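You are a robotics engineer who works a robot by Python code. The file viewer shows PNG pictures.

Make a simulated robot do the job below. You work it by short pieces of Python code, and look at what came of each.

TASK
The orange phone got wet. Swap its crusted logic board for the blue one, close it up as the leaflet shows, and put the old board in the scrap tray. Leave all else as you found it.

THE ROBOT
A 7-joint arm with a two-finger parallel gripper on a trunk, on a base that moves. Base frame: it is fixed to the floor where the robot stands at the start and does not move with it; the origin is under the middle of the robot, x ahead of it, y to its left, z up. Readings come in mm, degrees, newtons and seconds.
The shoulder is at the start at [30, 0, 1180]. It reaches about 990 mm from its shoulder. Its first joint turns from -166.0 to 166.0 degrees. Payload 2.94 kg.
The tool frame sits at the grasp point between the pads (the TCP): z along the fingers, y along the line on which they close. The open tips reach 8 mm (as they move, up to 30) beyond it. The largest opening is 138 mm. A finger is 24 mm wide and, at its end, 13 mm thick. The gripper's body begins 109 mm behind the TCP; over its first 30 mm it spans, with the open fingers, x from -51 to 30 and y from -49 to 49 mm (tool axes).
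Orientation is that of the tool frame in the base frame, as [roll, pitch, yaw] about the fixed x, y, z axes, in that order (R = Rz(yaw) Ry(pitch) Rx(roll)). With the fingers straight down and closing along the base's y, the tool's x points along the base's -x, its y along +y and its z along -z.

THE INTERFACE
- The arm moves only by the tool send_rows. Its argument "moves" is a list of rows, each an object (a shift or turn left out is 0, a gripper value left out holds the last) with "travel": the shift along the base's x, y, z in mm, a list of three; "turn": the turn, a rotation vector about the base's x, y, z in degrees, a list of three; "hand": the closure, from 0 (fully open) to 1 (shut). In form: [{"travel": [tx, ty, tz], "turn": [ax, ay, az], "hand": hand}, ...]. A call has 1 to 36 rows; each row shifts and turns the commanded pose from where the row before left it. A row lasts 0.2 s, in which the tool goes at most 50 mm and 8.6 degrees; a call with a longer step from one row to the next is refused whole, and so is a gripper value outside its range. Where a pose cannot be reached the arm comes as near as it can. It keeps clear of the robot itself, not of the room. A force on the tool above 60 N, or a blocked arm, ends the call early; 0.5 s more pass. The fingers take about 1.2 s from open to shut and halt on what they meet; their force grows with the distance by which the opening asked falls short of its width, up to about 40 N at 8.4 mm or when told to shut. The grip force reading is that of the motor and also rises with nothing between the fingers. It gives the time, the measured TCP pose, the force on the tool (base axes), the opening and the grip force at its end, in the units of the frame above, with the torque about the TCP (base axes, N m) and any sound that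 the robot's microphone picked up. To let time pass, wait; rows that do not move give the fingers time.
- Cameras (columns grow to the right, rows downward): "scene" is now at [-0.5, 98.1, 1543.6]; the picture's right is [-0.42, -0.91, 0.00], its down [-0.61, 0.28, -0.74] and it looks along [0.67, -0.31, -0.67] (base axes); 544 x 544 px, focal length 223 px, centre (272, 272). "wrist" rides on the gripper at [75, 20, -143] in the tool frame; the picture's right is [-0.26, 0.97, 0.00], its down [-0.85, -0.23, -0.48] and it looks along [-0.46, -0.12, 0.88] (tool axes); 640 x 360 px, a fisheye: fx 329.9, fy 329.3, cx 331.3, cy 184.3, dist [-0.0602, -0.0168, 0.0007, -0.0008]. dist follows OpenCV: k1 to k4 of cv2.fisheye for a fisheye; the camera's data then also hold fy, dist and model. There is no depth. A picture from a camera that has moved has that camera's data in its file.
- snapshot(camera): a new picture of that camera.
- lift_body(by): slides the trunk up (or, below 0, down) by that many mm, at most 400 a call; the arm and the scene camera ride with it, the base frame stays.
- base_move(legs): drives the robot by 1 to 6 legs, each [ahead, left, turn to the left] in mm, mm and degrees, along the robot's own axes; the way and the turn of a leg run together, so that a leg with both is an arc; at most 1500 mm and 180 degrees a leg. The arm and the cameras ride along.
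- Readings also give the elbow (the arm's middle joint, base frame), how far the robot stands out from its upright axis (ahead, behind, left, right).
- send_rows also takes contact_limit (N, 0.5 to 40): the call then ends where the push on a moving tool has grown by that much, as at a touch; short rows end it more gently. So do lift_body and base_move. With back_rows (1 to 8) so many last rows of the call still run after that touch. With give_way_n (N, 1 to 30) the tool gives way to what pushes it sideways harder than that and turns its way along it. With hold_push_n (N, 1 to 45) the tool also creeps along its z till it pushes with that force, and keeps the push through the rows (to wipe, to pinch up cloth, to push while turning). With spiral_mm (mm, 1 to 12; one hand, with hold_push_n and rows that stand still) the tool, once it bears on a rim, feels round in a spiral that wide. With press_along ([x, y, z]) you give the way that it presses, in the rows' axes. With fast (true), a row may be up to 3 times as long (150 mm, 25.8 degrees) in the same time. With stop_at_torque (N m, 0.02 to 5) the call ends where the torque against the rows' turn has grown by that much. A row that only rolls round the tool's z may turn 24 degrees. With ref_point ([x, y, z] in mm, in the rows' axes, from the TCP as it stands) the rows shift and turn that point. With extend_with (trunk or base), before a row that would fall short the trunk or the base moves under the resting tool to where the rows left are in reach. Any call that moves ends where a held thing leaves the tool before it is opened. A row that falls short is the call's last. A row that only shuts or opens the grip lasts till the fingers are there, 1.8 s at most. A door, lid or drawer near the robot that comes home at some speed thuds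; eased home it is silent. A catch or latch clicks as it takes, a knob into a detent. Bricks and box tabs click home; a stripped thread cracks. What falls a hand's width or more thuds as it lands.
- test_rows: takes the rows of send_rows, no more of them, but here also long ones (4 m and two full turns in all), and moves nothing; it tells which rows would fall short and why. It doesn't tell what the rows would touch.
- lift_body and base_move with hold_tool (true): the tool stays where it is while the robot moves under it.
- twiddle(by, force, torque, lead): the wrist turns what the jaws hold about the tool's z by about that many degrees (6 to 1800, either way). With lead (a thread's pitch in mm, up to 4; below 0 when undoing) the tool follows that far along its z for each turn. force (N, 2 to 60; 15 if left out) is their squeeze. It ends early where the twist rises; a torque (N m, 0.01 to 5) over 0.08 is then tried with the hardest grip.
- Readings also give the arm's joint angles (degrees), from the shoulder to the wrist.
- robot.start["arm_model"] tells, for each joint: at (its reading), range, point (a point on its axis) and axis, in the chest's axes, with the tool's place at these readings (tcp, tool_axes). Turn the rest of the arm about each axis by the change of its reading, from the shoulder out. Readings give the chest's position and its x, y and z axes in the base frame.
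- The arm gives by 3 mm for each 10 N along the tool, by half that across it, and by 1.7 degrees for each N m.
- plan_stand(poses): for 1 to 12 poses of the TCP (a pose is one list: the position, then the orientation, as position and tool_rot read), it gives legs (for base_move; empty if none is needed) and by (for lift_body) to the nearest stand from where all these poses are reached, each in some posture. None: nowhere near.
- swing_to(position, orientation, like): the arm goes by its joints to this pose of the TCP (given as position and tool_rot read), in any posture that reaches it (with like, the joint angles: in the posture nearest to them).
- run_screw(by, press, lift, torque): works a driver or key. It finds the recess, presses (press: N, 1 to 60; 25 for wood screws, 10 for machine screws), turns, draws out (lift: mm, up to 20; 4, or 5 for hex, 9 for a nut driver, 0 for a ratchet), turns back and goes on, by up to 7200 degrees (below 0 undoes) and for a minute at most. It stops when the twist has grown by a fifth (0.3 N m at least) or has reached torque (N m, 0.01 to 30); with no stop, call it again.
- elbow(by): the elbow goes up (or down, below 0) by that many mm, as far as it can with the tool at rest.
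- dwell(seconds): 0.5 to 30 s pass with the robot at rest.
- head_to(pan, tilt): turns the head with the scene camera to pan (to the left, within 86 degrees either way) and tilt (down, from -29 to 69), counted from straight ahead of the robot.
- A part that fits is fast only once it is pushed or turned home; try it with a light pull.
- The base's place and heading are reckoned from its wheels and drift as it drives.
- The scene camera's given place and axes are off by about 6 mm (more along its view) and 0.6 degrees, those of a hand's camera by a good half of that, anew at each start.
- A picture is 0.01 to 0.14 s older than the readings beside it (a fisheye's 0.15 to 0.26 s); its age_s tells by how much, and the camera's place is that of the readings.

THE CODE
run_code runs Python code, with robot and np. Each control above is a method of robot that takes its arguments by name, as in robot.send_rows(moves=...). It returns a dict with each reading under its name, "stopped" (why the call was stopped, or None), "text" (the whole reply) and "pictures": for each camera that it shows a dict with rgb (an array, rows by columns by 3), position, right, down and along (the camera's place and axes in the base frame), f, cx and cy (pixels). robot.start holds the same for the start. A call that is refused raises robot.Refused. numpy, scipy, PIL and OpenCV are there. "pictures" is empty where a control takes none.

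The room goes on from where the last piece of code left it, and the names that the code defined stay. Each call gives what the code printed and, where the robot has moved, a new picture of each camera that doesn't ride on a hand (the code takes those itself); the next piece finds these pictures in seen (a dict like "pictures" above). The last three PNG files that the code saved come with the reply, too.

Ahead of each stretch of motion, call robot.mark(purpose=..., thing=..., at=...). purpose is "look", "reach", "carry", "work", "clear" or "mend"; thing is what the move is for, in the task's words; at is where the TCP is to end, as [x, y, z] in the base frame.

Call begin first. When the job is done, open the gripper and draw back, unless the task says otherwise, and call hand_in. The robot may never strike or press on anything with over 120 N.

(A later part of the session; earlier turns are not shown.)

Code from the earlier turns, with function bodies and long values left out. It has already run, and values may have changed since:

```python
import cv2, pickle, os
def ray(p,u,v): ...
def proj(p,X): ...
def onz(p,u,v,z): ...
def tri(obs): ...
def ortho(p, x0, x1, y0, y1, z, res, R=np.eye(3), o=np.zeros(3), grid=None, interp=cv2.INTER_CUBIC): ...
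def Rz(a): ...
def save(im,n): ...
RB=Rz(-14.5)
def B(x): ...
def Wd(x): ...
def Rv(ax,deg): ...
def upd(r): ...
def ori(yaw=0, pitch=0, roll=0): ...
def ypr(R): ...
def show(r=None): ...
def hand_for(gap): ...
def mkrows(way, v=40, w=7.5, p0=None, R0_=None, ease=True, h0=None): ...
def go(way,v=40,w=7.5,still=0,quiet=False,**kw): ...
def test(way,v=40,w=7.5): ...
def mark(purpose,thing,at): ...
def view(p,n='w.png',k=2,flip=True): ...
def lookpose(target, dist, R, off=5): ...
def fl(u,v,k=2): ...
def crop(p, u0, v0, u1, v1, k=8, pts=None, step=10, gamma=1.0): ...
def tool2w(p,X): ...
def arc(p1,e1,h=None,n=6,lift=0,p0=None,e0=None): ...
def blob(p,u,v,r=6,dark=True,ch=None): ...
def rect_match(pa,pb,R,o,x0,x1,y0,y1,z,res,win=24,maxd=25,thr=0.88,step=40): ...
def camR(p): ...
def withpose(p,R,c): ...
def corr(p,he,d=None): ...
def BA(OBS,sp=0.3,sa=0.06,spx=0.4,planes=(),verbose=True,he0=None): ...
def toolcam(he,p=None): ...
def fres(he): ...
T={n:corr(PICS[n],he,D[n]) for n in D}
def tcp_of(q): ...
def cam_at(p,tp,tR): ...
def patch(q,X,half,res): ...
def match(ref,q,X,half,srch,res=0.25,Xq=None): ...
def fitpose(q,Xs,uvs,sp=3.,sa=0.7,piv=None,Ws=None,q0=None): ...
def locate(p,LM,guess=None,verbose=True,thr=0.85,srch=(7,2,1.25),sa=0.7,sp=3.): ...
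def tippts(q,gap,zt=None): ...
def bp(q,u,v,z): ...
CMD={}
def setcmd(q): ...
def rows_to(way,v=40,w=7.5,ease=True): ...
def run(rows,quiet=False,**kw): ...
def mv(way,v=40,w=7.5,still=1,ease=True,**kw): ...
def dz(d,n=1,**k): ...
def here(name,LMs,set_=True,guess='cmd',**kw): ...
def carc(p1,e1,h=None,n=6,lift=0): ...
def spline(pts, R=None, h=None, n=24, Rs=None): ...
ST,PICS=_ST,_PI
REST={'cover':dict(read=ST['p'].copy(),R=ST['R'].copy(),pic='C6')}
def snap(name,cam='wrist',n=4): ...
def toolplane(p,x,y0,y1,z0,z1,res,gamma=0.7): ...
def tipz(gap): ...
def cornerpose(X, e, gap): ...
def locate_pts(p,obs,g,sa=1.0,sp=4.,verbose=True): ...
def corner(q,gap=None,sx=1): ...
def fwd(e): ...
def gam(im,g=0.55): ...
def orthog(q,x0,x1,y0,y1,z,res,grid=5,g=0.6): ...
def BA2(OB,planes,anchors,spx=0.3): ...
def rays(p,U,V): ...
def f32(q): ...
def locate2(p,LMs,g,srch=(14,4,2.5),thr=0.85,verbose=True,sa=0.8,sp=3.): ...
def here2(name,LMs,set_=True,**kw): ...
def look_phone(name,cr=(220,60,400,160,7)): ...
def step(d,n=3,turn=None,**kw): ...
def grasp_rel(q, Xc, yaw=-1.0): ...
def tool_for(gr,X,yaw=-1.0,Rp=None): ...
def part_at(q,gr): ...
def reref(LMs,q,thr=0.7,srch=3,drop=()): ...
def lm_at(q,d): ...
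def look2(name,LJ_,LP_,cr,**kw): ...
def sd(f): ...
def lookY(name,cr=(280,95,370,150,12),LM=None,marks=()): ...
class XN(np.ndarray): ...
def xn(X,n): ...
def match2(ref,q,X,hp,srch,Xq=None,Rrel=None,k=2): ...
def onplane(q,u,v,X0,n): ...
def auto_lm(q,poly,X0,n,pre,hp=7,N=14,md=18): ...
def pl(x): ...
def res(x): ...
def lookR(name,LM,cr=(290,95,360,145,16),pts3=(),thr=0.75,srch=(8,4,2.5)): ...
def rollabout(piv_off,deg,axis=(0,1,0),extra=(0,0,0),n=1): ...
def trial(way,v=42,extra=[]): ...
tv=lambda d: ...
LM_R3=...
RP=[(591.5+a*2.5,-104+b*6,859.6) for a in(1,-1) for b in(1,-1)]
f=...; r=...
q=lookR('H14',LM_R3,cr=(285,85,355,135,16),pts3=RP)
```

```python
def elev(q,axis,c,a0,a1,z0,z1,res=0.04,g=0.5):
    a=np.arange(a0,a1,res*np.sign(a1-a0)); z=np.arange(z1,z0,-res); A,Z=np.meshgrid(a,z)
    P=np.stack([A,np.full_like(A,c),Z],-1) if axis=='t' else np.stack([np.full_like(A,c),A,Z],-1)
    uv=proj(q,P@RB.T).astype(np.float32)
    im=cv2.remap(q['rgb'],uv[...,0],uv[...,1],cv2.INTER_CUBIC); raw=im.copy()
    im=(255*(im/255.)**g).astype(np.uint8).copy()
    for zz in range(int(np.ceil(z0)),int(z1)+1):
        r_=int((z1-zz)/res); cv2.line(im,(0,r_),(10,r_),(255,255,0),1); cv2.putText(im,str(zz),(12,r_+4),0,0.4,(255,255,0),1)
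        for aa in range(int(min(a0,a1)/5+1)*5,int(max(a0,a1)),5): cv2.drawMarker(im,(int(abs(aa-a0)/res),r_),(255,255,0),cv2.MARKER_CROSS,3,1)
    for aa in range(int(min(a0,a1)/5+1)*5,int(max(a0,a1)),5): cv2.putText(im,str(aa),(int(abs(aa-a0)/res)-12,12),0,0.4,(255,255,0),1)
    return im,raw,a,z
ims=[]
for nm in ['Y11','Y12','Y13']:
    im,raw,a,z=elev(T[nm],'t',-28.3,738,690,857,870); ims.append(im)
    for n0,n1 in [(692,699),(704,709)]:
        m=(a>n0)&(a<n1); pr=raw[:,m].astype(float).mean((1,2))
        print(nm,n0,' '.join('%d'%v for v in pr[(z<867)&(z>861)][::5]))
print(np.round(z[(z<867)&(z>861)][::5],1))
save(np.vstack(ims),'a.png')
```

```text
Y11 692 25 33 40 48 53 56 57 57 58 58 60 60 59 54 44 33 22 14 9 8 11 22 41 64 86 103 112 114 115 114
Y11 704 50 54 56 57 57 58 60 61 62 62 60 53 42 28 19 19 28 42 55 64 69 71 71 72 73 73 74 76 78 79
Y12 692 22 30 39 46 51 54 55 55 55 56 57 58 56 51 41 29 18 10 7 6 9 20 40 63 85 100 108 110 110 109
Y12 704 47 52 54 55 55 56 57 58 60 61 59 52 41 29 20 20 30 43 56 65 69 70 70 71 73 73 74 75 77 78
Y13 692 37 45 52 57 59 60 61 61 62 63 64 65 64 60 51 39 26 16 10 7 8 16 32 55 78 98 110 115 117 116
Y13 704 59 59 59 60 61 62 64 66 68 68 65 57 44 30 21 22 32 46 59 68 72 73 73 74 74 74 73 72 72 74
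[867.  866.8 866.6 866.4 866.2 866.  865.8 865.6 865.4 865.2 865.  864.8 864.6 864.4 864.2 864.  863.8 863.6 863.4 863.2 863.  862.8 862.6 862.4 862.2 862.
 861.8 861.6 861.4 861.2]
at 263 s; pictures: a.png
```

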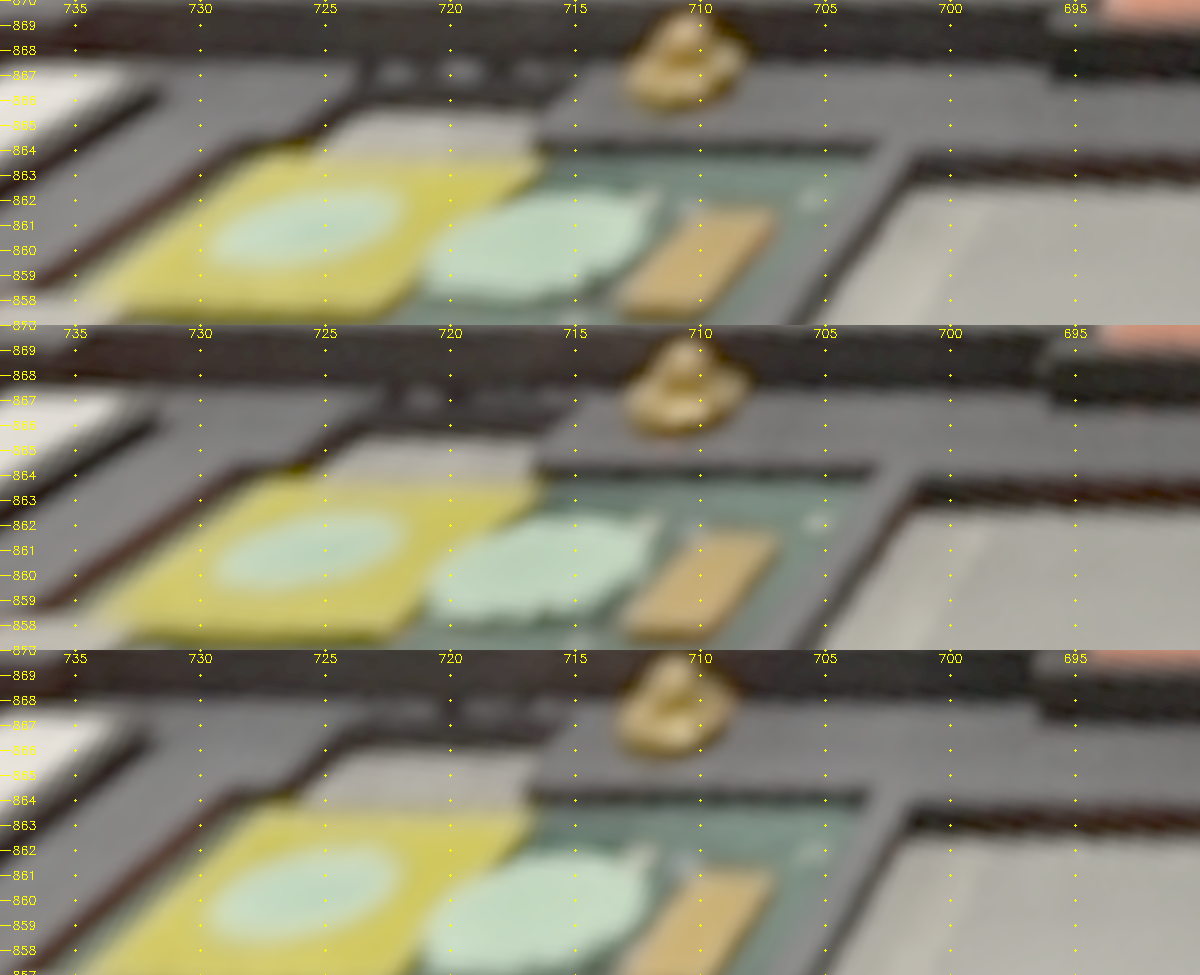

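```python
save(np.vstack([crop(PICS['Y1'],0,95,70,135,14,gamma=0.8),crop(PICS['Y2'],0,128,70,168,14,gamma=0.8)]),'a.png')
save(crop(PICS['C3'],490,0,640,90,8,gamma=0.9),'b.png')
print(sd(tri))
for nm in ['C1','C2','C3','C4','C5','P1','O1','O2','S1','S2']:
    q=T[nm]; print(nm,B(q['position']),proj(q,Wd(np.array([648,152,875.]))))
```

```text
np .zeros|self #(3, 3) CALL1 =>A np .zeros|self #3 CALL1 =>b obs GET_ITER FOR_ITERto L2 UNPACK_SEQUENCE =>_=>p, u =>v ray _p, u v CALL3 =>d np .eye|self #3 CALL1 np .outer|self _d, d CALL2 - =>_M, A M += =>_A, b _M, p #'position' [] @ += =>b JUMP_BACKWARDto L1 END_FOR POP_TOP np .linalg .solve|self _A, b CALL2 =>X _X, obs GET_ITER _AND_CLEARp _AND_CLEARu _AND_CLEARv SWAP BUILD_LIST SWAP GET_ITER FOR_ITERto L4 UNPACK_SEQUENCE =>_=>p, u =>v round float np .linalg .norm|self proj _p, X CALL2 _u, v BUILD_LIST - CALL1 CALL1 #1 CALL2 LIST_APPEND JUMP_BACKWARDto L3 END_FOR POP_TOP SWAP =>v =>u =>p BUILD_TUPLE RETURN_VALUE SWAP POP_TOP SWAP =>v =>u =>p RERAISE
C1 [ 601.22   16.17 1048.83] [550.65  68.1 ]
C2 [ 602.13   17.48 1030.97] [568.44  72.14]
C3 [ 600.42   15.82 1036.69] [561.63  72.74]
C4 [ 601.35   17.06 1052.01] [547.    67.08]
C5 [ 826.79  225.11 1042.45] [ 153.79 -128.46]
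P1 [ 603.48   30.92 1052.24] [531.2   66.92]
O1 [ 645.3    17.89 1049.92] [535.04   3.99]
O2 [707.89 115.68 934.21] [ 39.78 -12.81]
S1 [ 647.52   17.07 1049.13] [541.11  -4.95]
S2 [ 649.04   17.27 1041.04] [547.15  -2.34]
at 263 s; pictures: a.png, b.png
```

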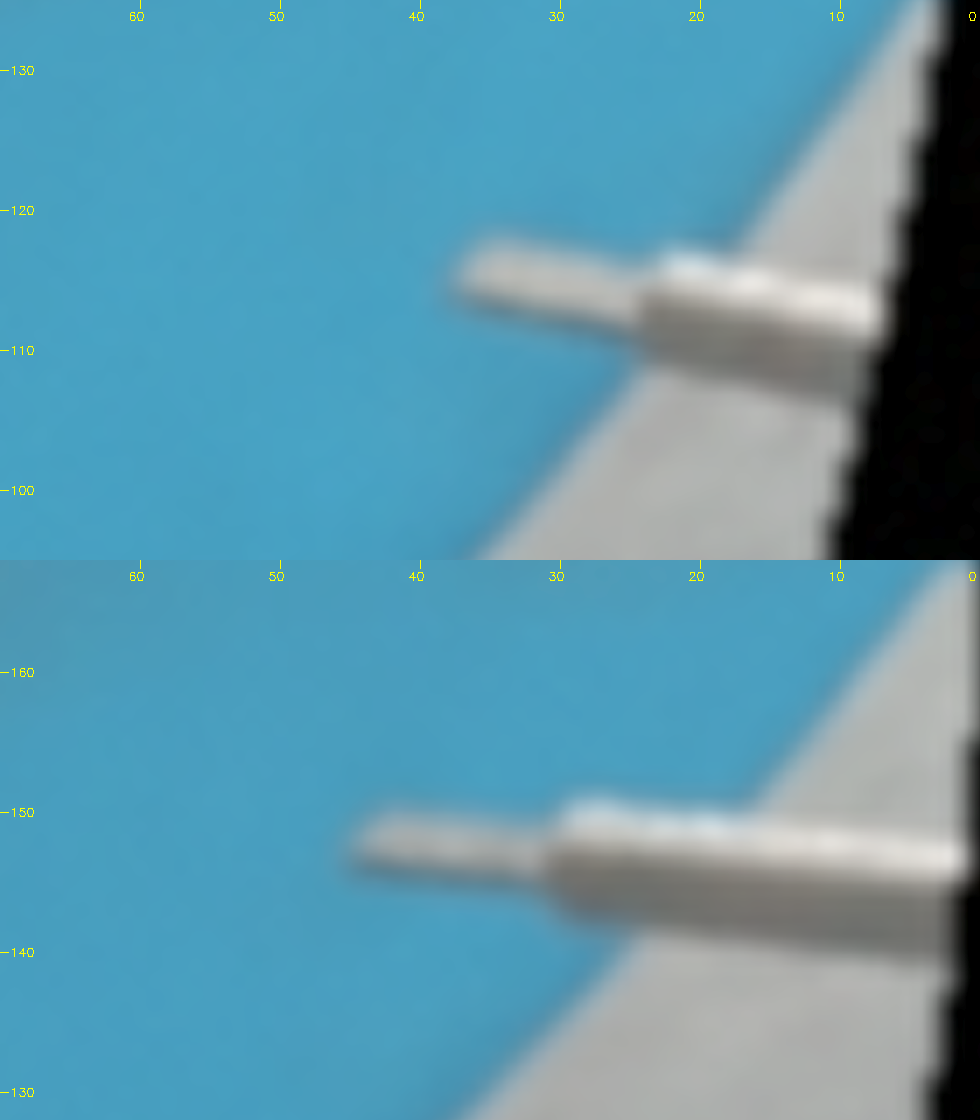

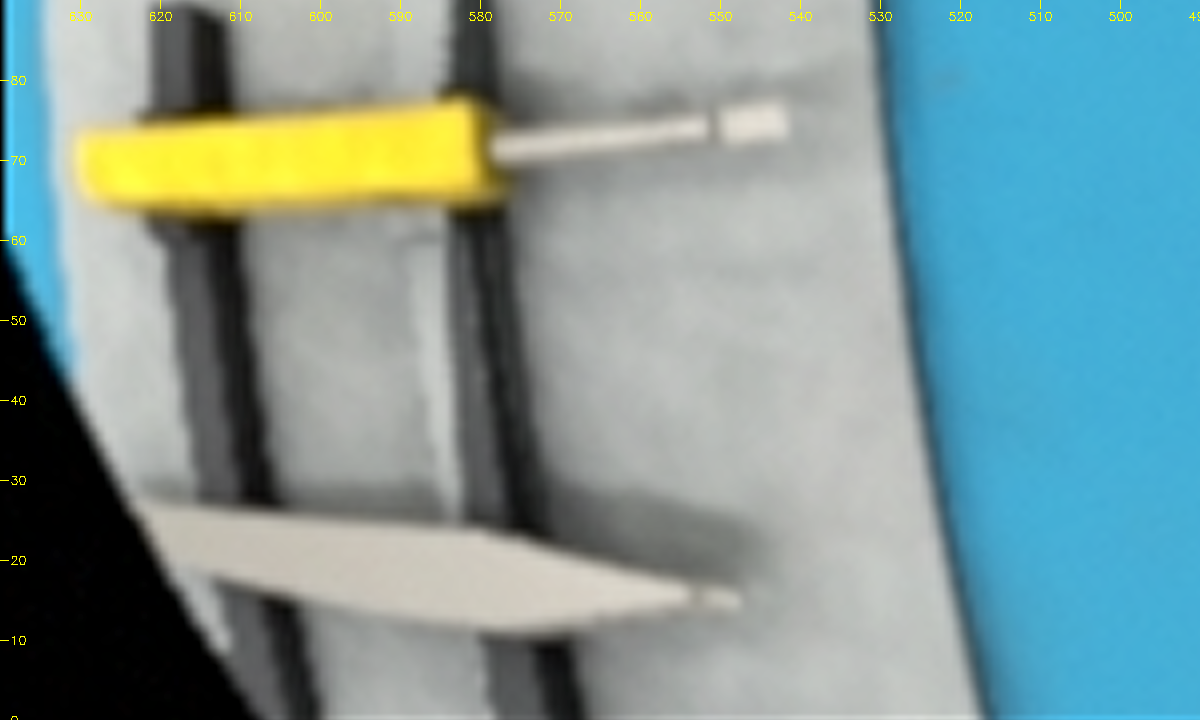

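```python
for o in ([(T['Y1'],35.8,116.5),(T['Y2'],43.5,148.3),(T['C3'],541.8,74.7)],[(T['Y1'],23.5,113.5),(T['Y2'],30.2,146.7),(T['C3'],550.3,74.2)]):
    X,e=tri(o); print(B(X),e)
zt=B(X)[2]
q=T['C3']
print([bp(q,u,v,zt+dz_).round(1).tolist() for u,v,dz_ in[(578.5,71.3,0),(581,71.5,4),(631,69.5,4),(600,76,2),(600,64.5,0)]])
for e,off in (([-91,-45,0],[0,45,50]),([-91,-30,0],[0,55,40]),([-91,-55,0],[0,35,55]),([89,45,0],[0,45,50]),([89,30,0],[0,55,40])):
    p0=np.array([650,216,885.]); e0=[e[0],0,0]
    way=[(CMD['p']+[20,100,60],ori(-91,30,0),None),(p0+[0,0,30],ori(-91 if e[0]<0 else -1,0,0),None),(p0,ori(*e0),None),(p0+[0,0,40],None,None),(np.array([722,28,863.])+off,ori(*e),None)]
    print(e,robot.test_rows(moves=rows_to(way,v=150,w=25))['text'][:300])
```

```text
[650.32 140.97 865.09] [0.1, 0.2, 0.0]
[650.81 148.79 865.2 ] [0.3, 0.2, 0.0]
[[651.4, 179.2, 865.2], [650.6, 178.3, 869.2], [652.6, 258.5, 869.2], [656.2, 204.9, 867.2], [647.9, 208.6, 865.2]]
[-91, -45, 0] every row is in reach
[-91, -30, 0] every row is in reach
[-91, -55, 0] every row is in reach
[89, 45, 0] would fall short: row 10, 11, 12 (row 10: joint 7 at its end (1 is at the shoulder); short by 40.0 mm and 11.0 degrees; another posture of the arm reaches the last pose; with extend_with the robot looks for a place from which the rows are in reach)
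[89, 30, 0] would fall short: row 10, 11, 12 (row 10: joint 7 at its end (1 is at the shoulder); short by 3.0 mm and 7.0 degrees; another posture of the arm reaches the last pose; with extend_with the robot looks for a place from which the rows are in reach)
at 263 s; pictures: scene
```

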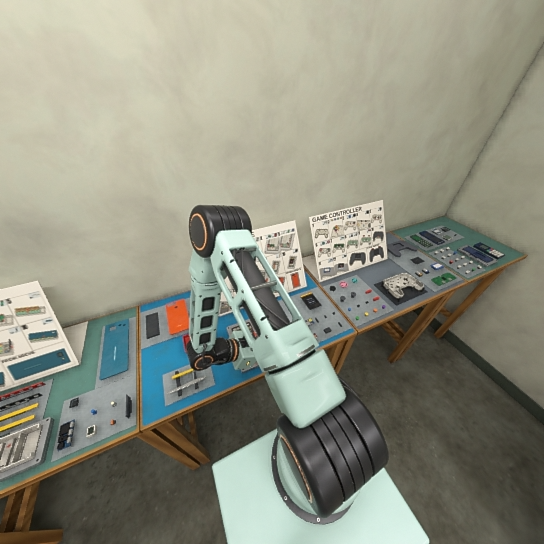

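```python
EU=[-91,0,0]
mark('reach','pry tool',[651.5,212,883.5])
tgt=np.array([651.5,212,908.])
way=spline([CMD['p']+[10,50,45],tgt+[0,-25,40],tgt+[0,0,8]],R=EU,h=hand_for(19))+[(tgt,ori(*EU),None)]
mv(way,v=45,still=3)
p=snap('T1'); view(p,'a.png')
g=cam_at(p,ST['p']+CMD['dp'],CMD['dR']@ST['R'])
```

```text
t 265.6 p [652.04 211.39 907.4 ] ypr [-90.9  -0.4   0.3] F [ 0.24  0.68 -0.7 ] M [0.01 0.   0.02] gap 18.7 grip 0.2 stop None
    ['mean force: [0.34, 0.01, -0.38]', "joints allow a turn about the tool's z of: [210.0, -170.0]"]
    cmd [651.5 212.  908. ] [-91.   0.   0.] est [651.09 213.82 906.7 ]
at 266 s; pictures: scene, a.png
```

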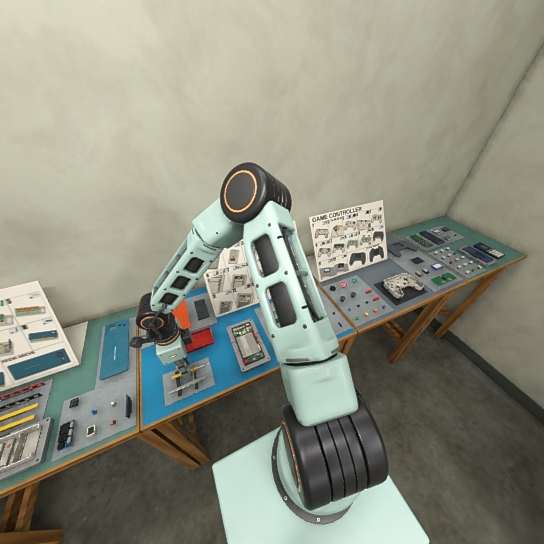

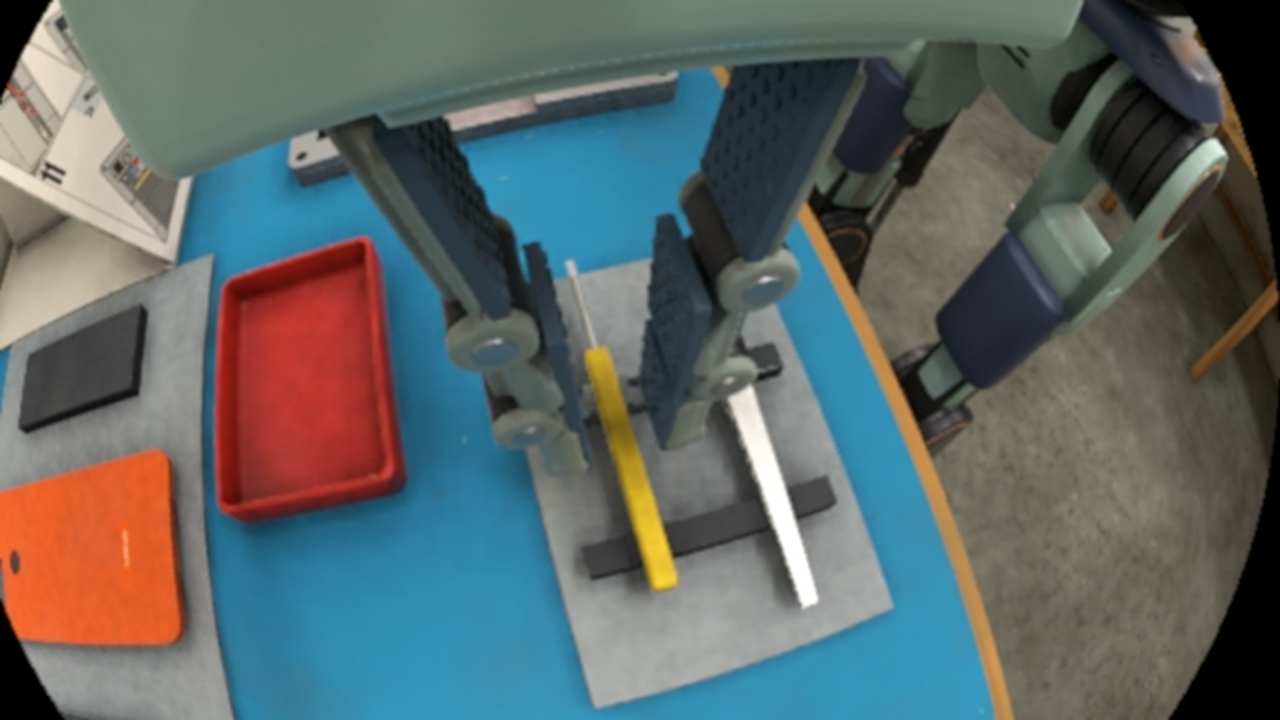

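```python
g=cam_at(p,np.array([651.7,212,907.5]),ori(-91,-0.2,0.1)); g['true_p']=np.array([651.7,212,907.5]); g['true_R']=ori(-91,-0.2,0.1)
save(orthog(g,630,680,130,275,865.2,0.12,grid=10,g=0.9),'a.png')
save(orthog(g,630,680,130,275,860.8,0.12,grid=10,g=0.9),'b.png')
```

```text
at 266 s; pictures: a.png, b.png
```

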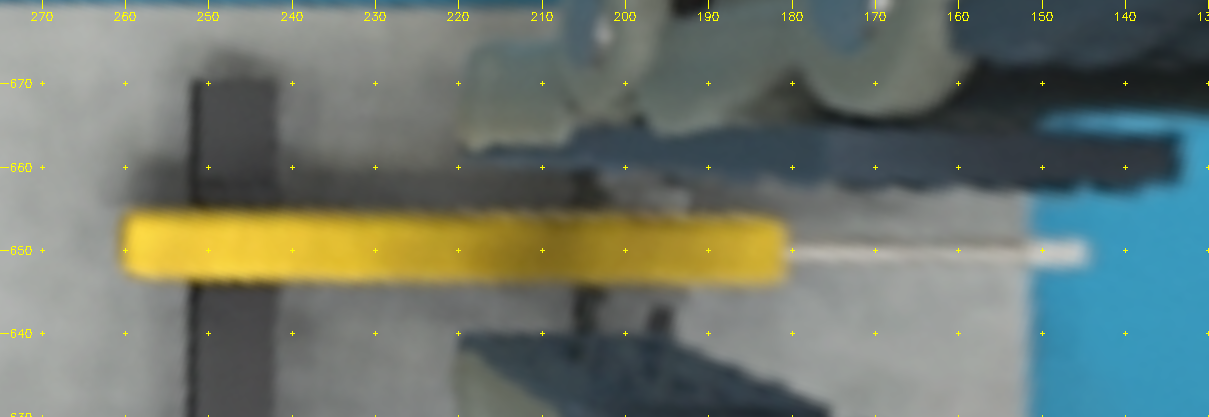

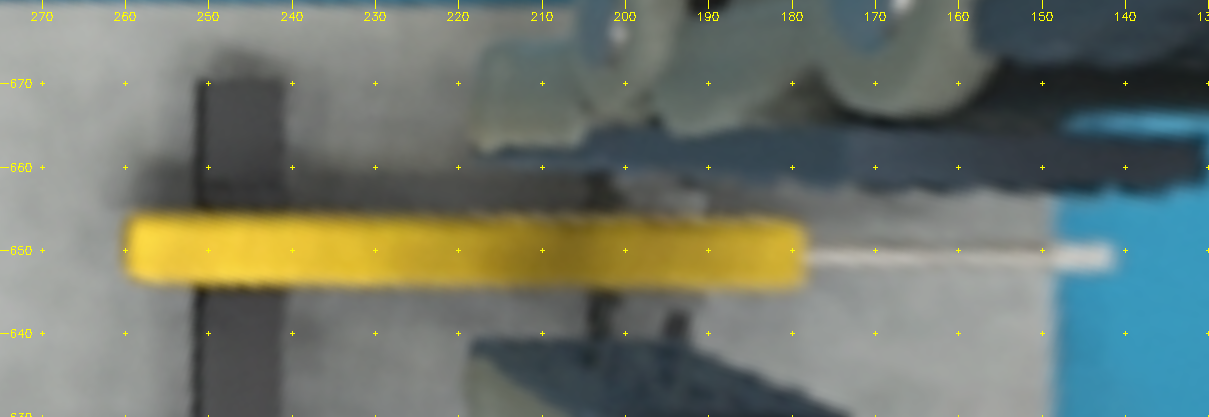

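```python
CMD['p']=np.array([651.7,212,907.5]); CMD['dp']=CMD['p']-ST['p']
mark('reach','pry tool',[650,219.5,883])
mv([(np.array([650.0,219.5,896.]),ori(-90.5,0,0),None)],v=8,still=0)
r=run(dz(-13,4),contact_limit=4,quiet=True); print(r['stopped'],ST['f'])
run([{'hand':1.0},{},{}])
p=snap('T2'); view(p,'a.png')
```

```text
t 266.5 p [650.36 217.88 896.8 ] ypr [-90.5  -0.4   0.2] F [0.65 0.27 0.2 ] M [ 0.   -0.01  0.03] gap 18.7 grip 0.1 stop None
    ["joints allow a turn about the tool's z of: [210.0, -170.0]"]
    cmd [650.  219.5 896. ] [-90.5  -0.    0. ] est [650.02 218.49 896.9 ]
None [ 0.9  -0.28 -0.1 ]
t 268.9 p [650.25 217.13 884.1 ] ypr [-90.6  -0.4   0.3] F [-0.98  0.99  2.  ] M [0.02 0.01 0.  ] gap 8.2 grip 40.1 stop None
    ['mean force: [0.08, 0.15, -0.23]', "joints allow a turn about the tool's z of: [210.0, -170.0]"]
    cmd [650.  219.5 883. ] [-90.5  -0.    0. ] est [649.91 217.73 884.2 ]
at 269 s; pictures: scene, a.png
```

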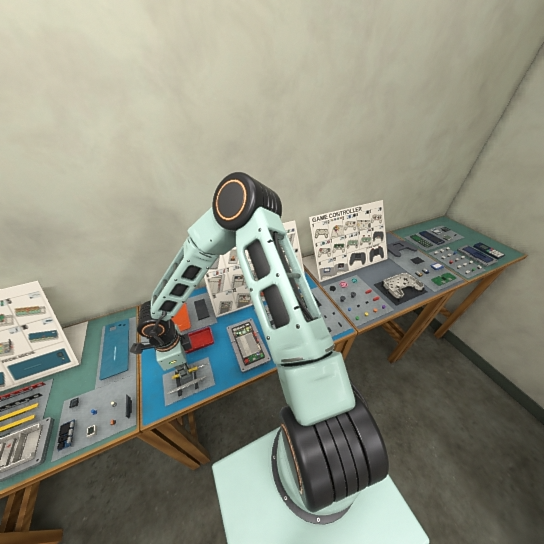

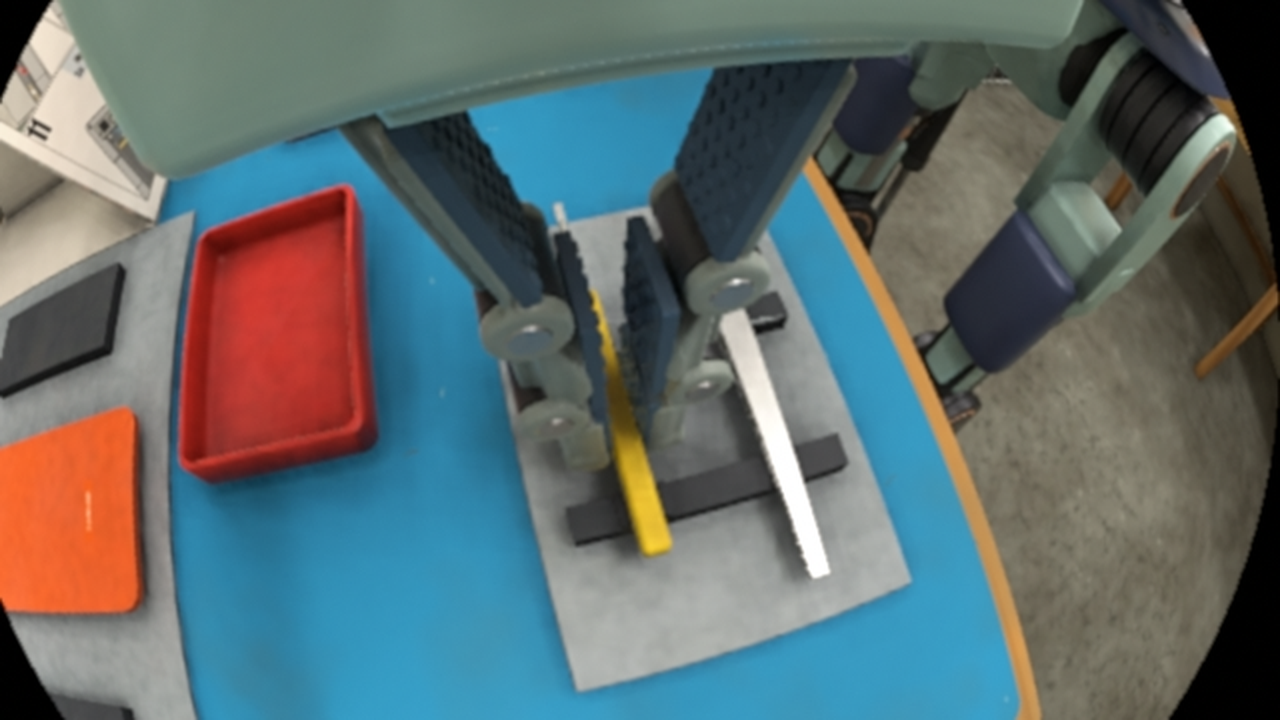

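```python
REST['pry']=dict(read=ST['p'].copy(),R=ST['R'].copy(),cmd=CMD['p'].copy(),cmdR=CMD['R'].copy(),pic='T2')
p=PICS['T2']
save(np.hstack([crop(p,340,235,380,270,14),crop(p,290,70,330,105,14)]),'a.png')
# locate T2 against C3 / O1 landmarks on the tool mat
qc=T['C3']
print([ (nm,T[nm]['position']) for nm in ['C3']])
g2=cam_at(p,np.array([650.2,217.3,884.]),ori(-90.6,-0.3,0.2))
LT={'m1':(qc,np.array([678.9,138.9,850.8]),8)}
save(np.vstack([orthog(qc,560,700,120,300,850.8,0.3,grid=20,g=0.9),orthog(g2,560,700,120,300,850.8,0.3,grid=20,g=0.9)]),'b.png')
```

```text
[('C3', array([ 585.26, -135.01, 1036.69]))]
at 269 s; pictures: a.png, b.png
```

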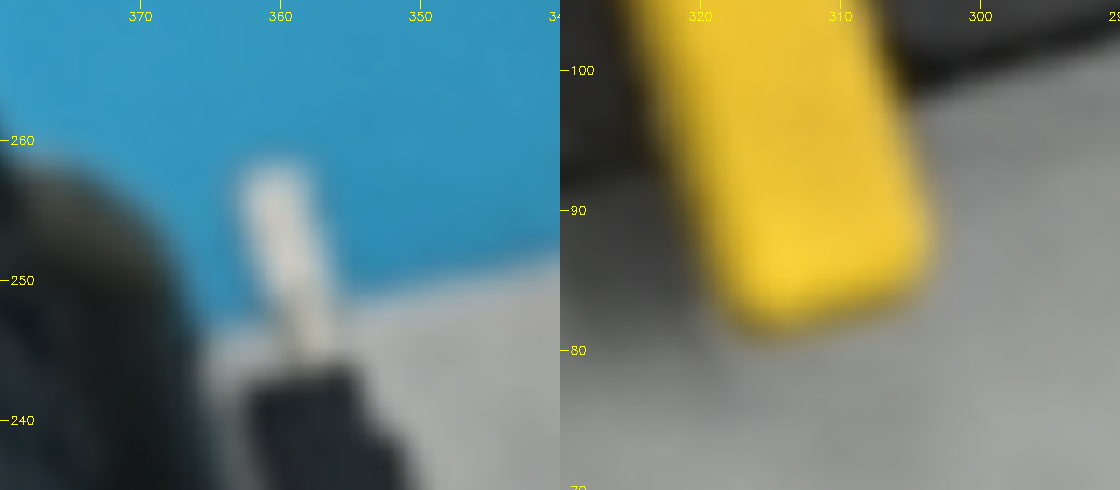

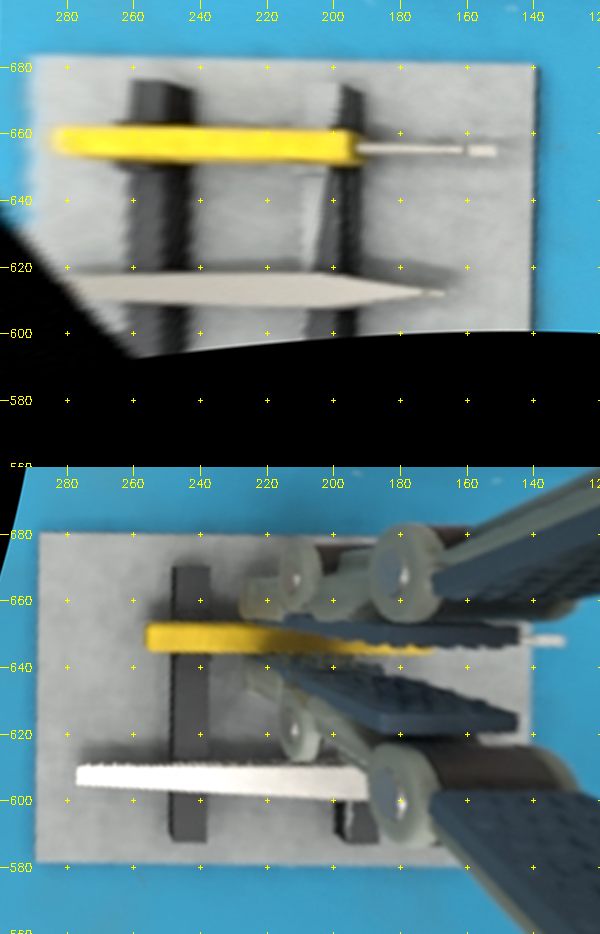

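```python
def toolray(p,u,v):
    q=cam_at(p,np.zeros(3),np.eye(3)); return B(q['position']),B(rays(q,np.array(float(u)),np.array(float(v))))
c,d=toolray(p,360.6,258.4); c2,d2=toolray(p,310.3,82.5); c3,d3=toolray(p,358.8,249.3)
for zt in (17,18,19,20,21,22):
    X=c+d*(zt-c[2])/d[2]; Y=c2+d2*(zt+1-c2[2])/d2[2]; Z=c3+d3*(zt-c3[2])/d3[2]
    print(zt,X,Y,(Y-X)[0].round(1),Z)
```

```text
17 [-73.34  -0.14  17.  ] [41.49  0.05 18.  ] 114.8 [-65.45   0.34  17.  ]
18 [-74.21  -0.24  18.  ] [41.33 -0.05 19.  ] 115.5 [-66.27   0.24  18.  ]
19 [-75.08  -0.35  19.  ] [41.18 -0.15 20.  ] 116.3 [-67.09   0.14  19.  ]
20 [-75.96  -0.45  20.  ] [41.02 -0.26 21.  ] 117.0 [-67.92   0.04  20.  ]
21 [-76.83  -0.55  21.  ] [40.86 -0.36 22.  ] 117.7 [-68.74  -0.06  21.  ]
22 [-77.7   -0.66  22.  ] [40.7  -0.46 23.  ] 118.4 [-69.56  -0.16  22.  ]
at 269 s; pictures: none, as the robot has not moved
```

```python
TIP=np.array([-76.0,-0.4,20.0])
def tippose(X,al,yaw=-91): 
    R=ori(yaw,-al,0); return np.array(X,float)-R@TIP,R
def tip_of(q): return q['true_p']+q['true_R']@TIP
CMD['p']=np.array([651.9,217,884.5]); CMD['dp']=CMD['p']-ST['p']
P1_,R1_=tippose((722.8,29.5,873),55)
mark('carry','pry tool',P1_)
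way=[(CMD['p']+[0,0,12],None,None)]
p0=CMD['p'].copy(); CMD['p']=p0+[0,0,12]
way+=spline([p0+[5,-15,50],P1_+[-5,15,28],P1_+[0,0,6]],R=[-91,-55,0])+[(P1_,R1_,None)]
CMD['p']=p0
tz=[(w[0]+(w[1] if w[1] is not None else CMD['R'])@TIP).round(0) for w in way]; print([t.tolist() for t in tz[::3]])
rows=rows_to(way,v=40); t_=robot.test_rows(moves=rows)['text']; print(len(rows),t_[:200])
if t_.startswith('every') and min(t[2] for t in tz)>872:
    run(rows+[{},{},{}]); p=snap('T3'); view(p,'a.png')
```

```text
[[651.0, 141.0, 876.0], [655.0, 132.0, 887.0], [663.0, 117.0, 889.0], [674.0, 99.0, 892.0], [687.0, 80.0, 893.0], [699.0, 62.0, 893.0], [710.0, 48.0, 890.0], [718.0, 40.0, 885.0], [723.0, 30.0, 879.0]]
10 every row is in reach
t 271.6 p [723.55  57.08 945.8 ] ypr [-90.6 -55.5   0.6] F [-0.37  0.22  0.3 ] M [-0.01 -0.01 -0.01] gap 8.2 grip 39.9 stop None
    ['mean force: [-0.09, -0.4, -0.38]', "joints allow a turn about the tool's z of: [270.0, -100.0]"]
    cmd [723.67  56.7  946.73] [-91. -55.   0.] est [725.21  56.96 946.2 ]
at 272 s; pictures: scene, a.png
```

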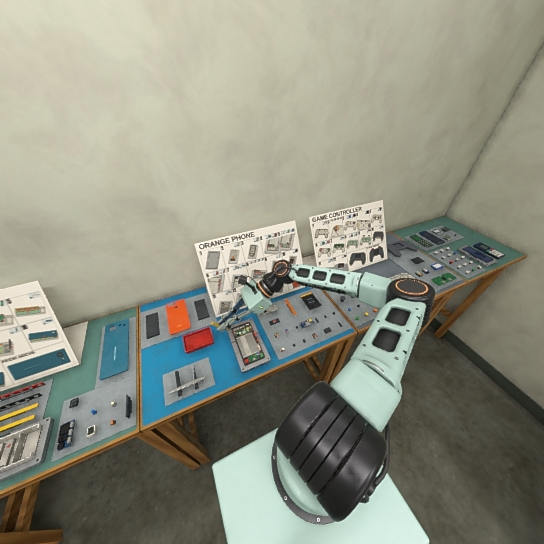

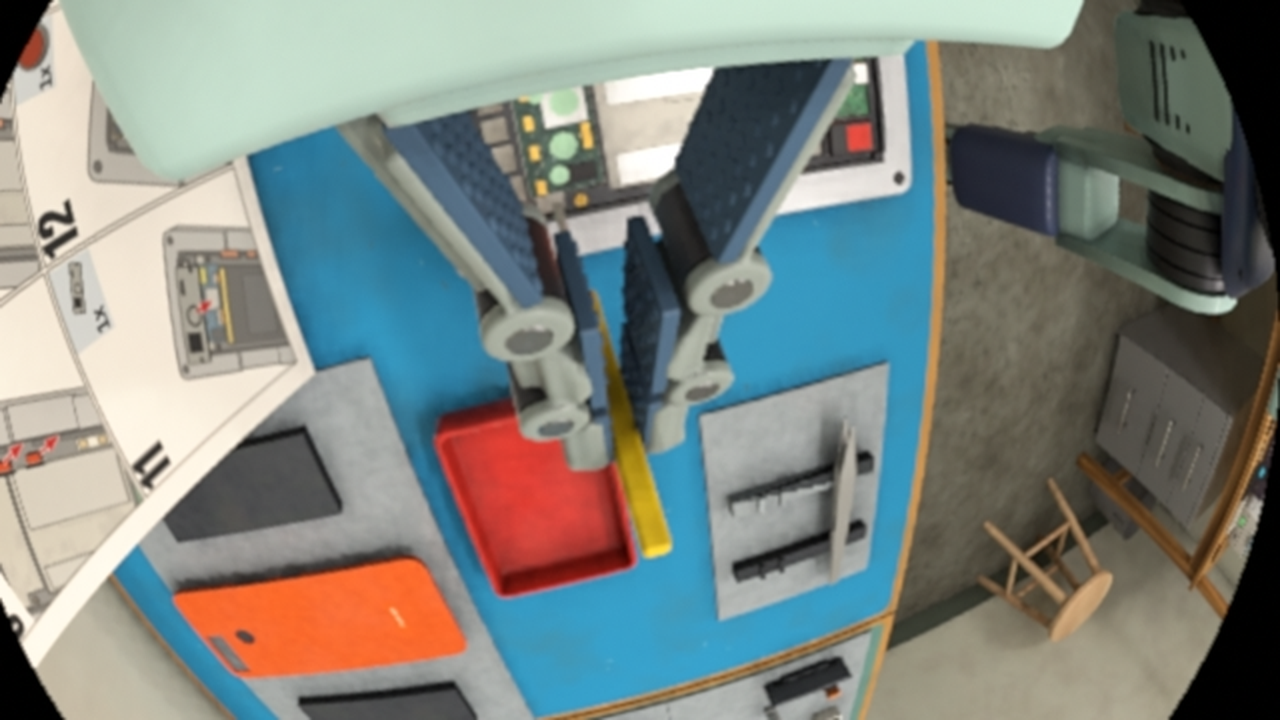

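```python
print(ST['r']['text'])
g=cam_at(p,ST['p']+np.array([0.5,0,0.5]),ori(-91,-55.2,0.3))
qf=T['F1p']
LB={'c1':(qf,np.array([718.2,21.0,864.6]),7),'c2':(qf,np.array([715,11.0,864.6]),8),'c3':(qf,np.array([712,-3.5,865]),10),'pin':(qf,np.array([713.3,30.7,866.3]),6),'red':(qf,np.array([602.4,25.4,866.3]),12),'bay':(qf,np.array([701,30.5,864.5]),7),'scr':(qf,np.array([583.4,45.7,863.6]),7)}
q=locate2(p,LB,g,thr=0.7,srch=(8,4,2.5)); T['T3']=q; print(list(q['obs']),tip_of(q))
pts=[proj(q,Wd(np.array(x))) for x in [(717.5,27.7,864.2),(727.5,27.7,864.2),(717.5,32.7,864.8),(727.5,32.7,864.8),(713.3,30.6,866.6),(722.5,33.5,867.3)]]+[proj(q,Wd(tip_of(q)))]
save(crop(p,325,235,400,310,12,pts=pts,gamma=0.7),'b.png')
save(orthog(q,690,750,-5,50,864.3,0.06,grid=5,g=0.7),'a.png')
```

```text
time_s: 271.6
position: [714.8, -125.9, 945.8]
tool_rot: [179.4, -55.5, 74.9]
wrist_force: [-0.3, 0.3, 0.3]
mean force: [-0.09, -0.4, -0.38]
moment: [-0.01, -0.01, -0.01]
finger_gap: 8.2
gripper_force: 39.9
joint angles: [72.3, 94.5, 74.0, 104.7, 138.6, -53.1, -82.1]
elbow: [325.4, -422.7, 1190.4]
joints allow a turn about the tool's z of: [270.0, -100.0]
trunk travel left (down, up): [-449.0, 4.0]
robot x, y, heading: [243.8, -55.5, -14.7]
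stands out: [519.0, 283.0, 283.0, 395.0]
chest position: [242.9, -59.1, 1228.7]
chest axes: [[0.9674, -0.2533, 0.0], [0.2533, 0.9674, 0.0], [0.0, 0.0, 1.0]]
head pan, tilt: [-24.9, 42.4]
true [721.31  55.18 948.25] [-89.64 -54.67   1.63] corner [721.94  85.89 941.2 ] | -read [-2.25 -1.9   2.45] | n 6 med 0.32 bad [] sd [0.86 1.12 1.76]
['c1', 'c2', 'pin', 'red', 'bay', 'scr'] [721.65  27.56 874.68]
at 272 s; pictures: b.png, a.png
```

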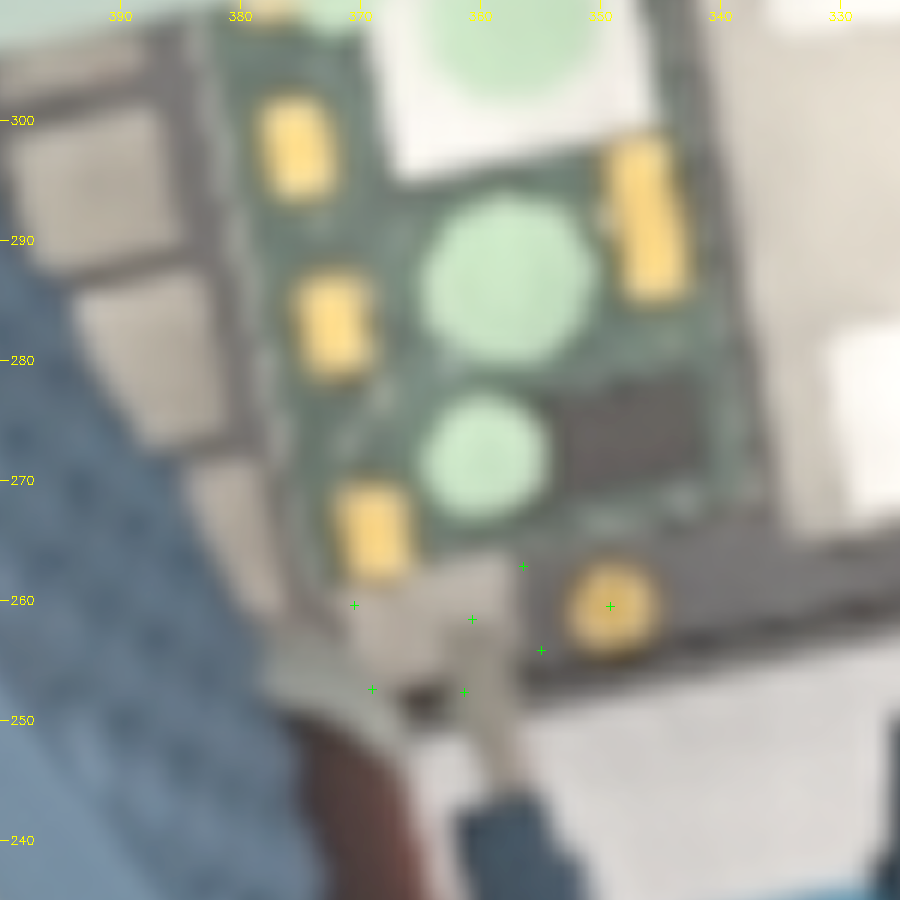

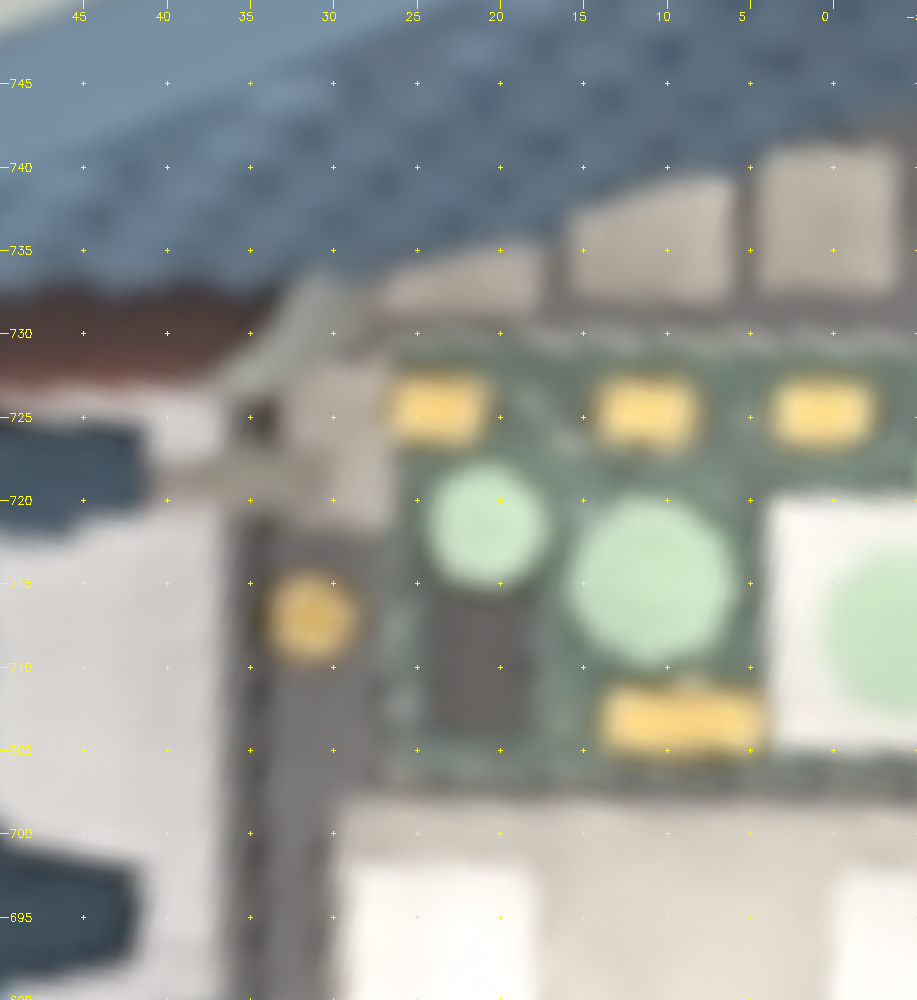

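```python
mark('work','old logic board',tippose((722.6,27,864.5),35)[0])
qt=q
LT3=lm_at(qt,{'c1':((359.6,272),864.6,7),'c2':((357.7,286.7),864.6,8),'s1':((372.2,282.8),865,6),'s2':((375.2,297.5),865,6),'s3':((345.8,291.5),865,8),'sh':((367,294.5),865,6),'pin':((349,259.5),866.3,6),'bay':((334,265),864.5,7),'red':((210,291),866.3,10),'bay2':((330,283),863.4,7),'cam':((388,287),864.5,7)})
LT3j=lm_at(qt,{'scr':((189.5,270.5),863.6,7),'m1':((289,152),850.8,7),'m2':((195,178),850.8,7),'tray':((421,141),870,9),'tray2':((388,64),872,9),'m3':((454,179),850.8,7),'cov':((409,37),860,9),'m4':((279,50),850.8,7)})
def lookT(name):
    p=snap(name); g=cam_at(p,ST['p']+CMD['dp'],CMD['dR']@ST['R'])
    q=locate2(p,{**LT3,**LT3j},g,thr=0.75,srch=(8,4,2.5),verbose=False); T[name]=q
    print('tip',tip_of(q),'ypr',ypr(q['true_R']),'n',len(q['obs']))
    save(orthog(q,698,735,5,45,864.3,0.045,grid=5,g=0.7),'a.png')
    return q
setcmd(q)
run([tv([0.5,0.7,-3.0])]*2+[{},{}],quiet=True)
q=lookT('T4')
```

```text
tip [722.38  30.46 869.21] ypr [-89.68 -54.68   1.52] n 19
at 273 s; pictures: scene, a.png
```

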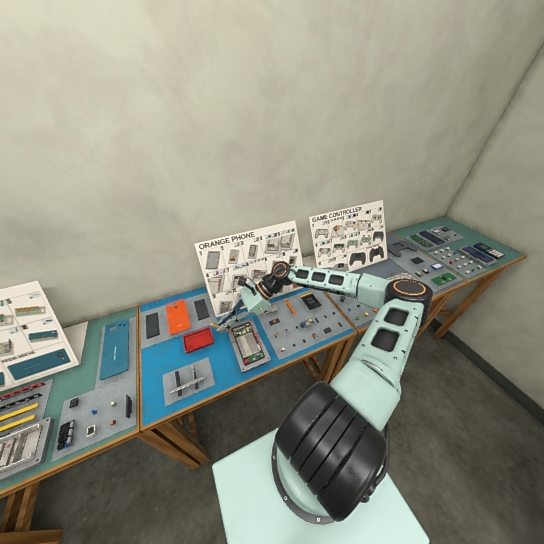

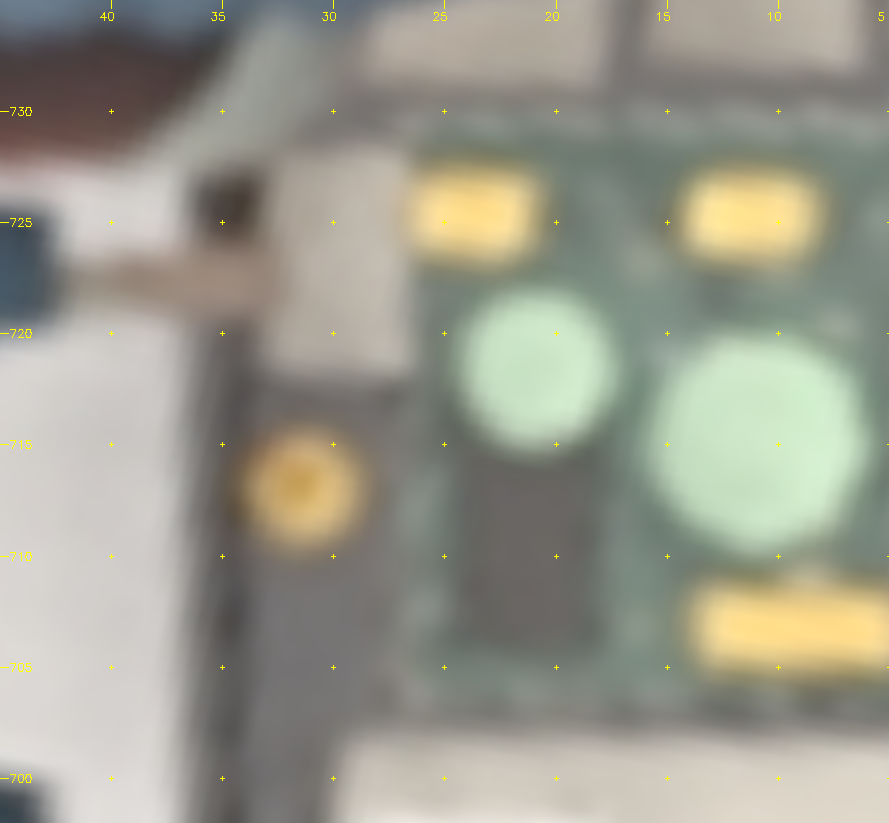

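```python
setcmd(q)
run([tv([0,-0.6,-1.2])]*2,quiet=True)
r=run(dz(-7,10),contact_limit=1.5,quiet=True); print(r['stopped'],ST['f'])
f,h,r=step([0,0,-0.2],1)
q=lookT('T5')
```

```text
stopped in row 5: the force on the tool changed by as much as was asked; the commanded pose now lies on the row's line, as far along as the tool got [0.09 0.44 0.  ]
cmd [721.5   56.79 939.29] F [ 0.17 -0.26  0.5 ] M [-0.03 -0.02  0.01] gap 8.2 grip 40.0 [] 
tip [721.99  28.78 865.54] ypr [-89.63 -54.62   1.62] n 19
at 275 s; pictures: scene, a.png
```

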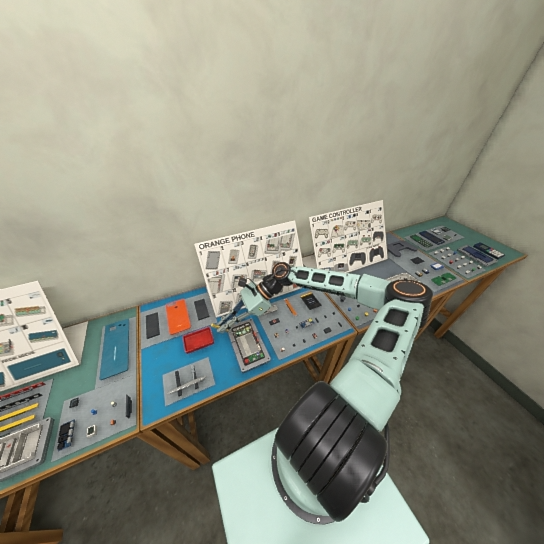

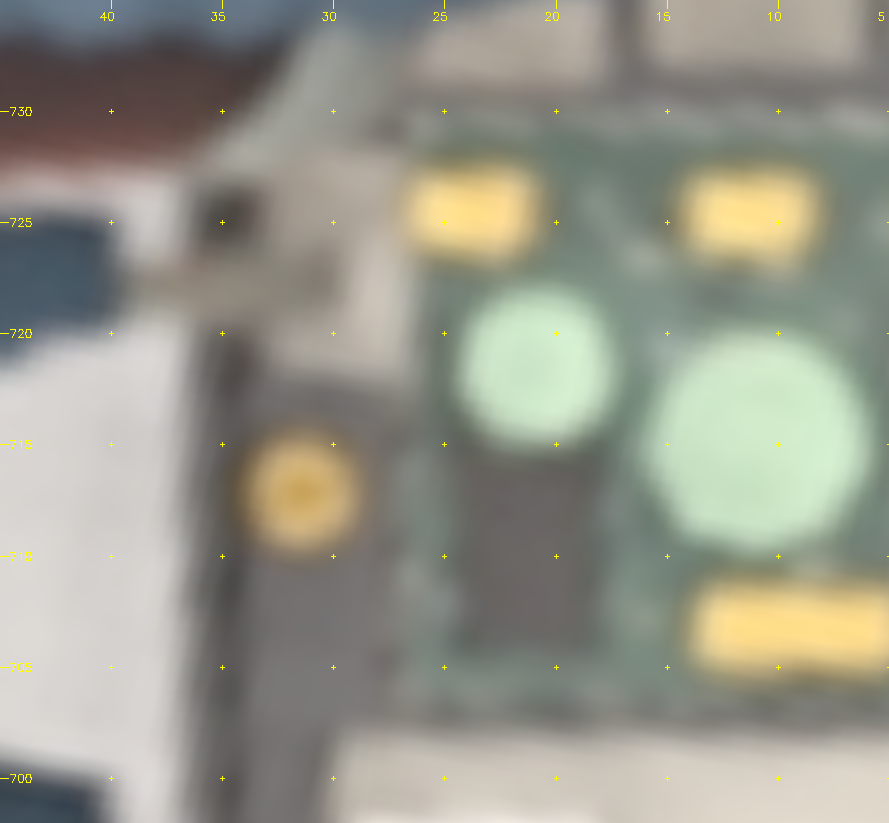

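```python
f,h,r=step([0,-1.5,-0.4],2)
for i in range(6):
    if f[1]>3.0 or h: break
    f,h,r=step([0,-1.0,-0.3 if f[2]<1.5+0.5*f[1] else 0],1)
q=lookT('T6')
```

```text
cmd [721.5   55.29 938.89] F [-0.32  1.16  2.76] M [-0.03  0.03 -0.02] gap 8.2 grip 39.3 [] 
cmd [721.5   54.29 938.89] F [-0.31  2.06  2.68] M [ 0.08  0.06 -0.06] gap 8.2 grip 40.0 [] 
cmd [721.5   53.29 938.89] F [0.05 1.42 2.67] M [ 0.06  0.01 -0.04] gap 8.2 grip 39.2 [] 
cmd [721.5   52.29 938.89] F [-0.09  2.5   2.48] M [ 0.03 -0.05  0.03] gap 8.2 grip 39.7 [] 
cmd [721.5   51.29 938.59] F [0.81 2.32 2.37] M [ 0.07 -0.02  0.04] gap 8.2 grip 39.6 [] 
cmd [721.5   50.29 938.29] F [-0.32  3.    5.43] M [0.04 0.05 0.02] gap 8.2 grip 39.6 [] 
tip [722.34  23.47 865.27] ypr [-89.62 -54.83   1.52] n 19
at 280 s; pictures: scene, a.png
```

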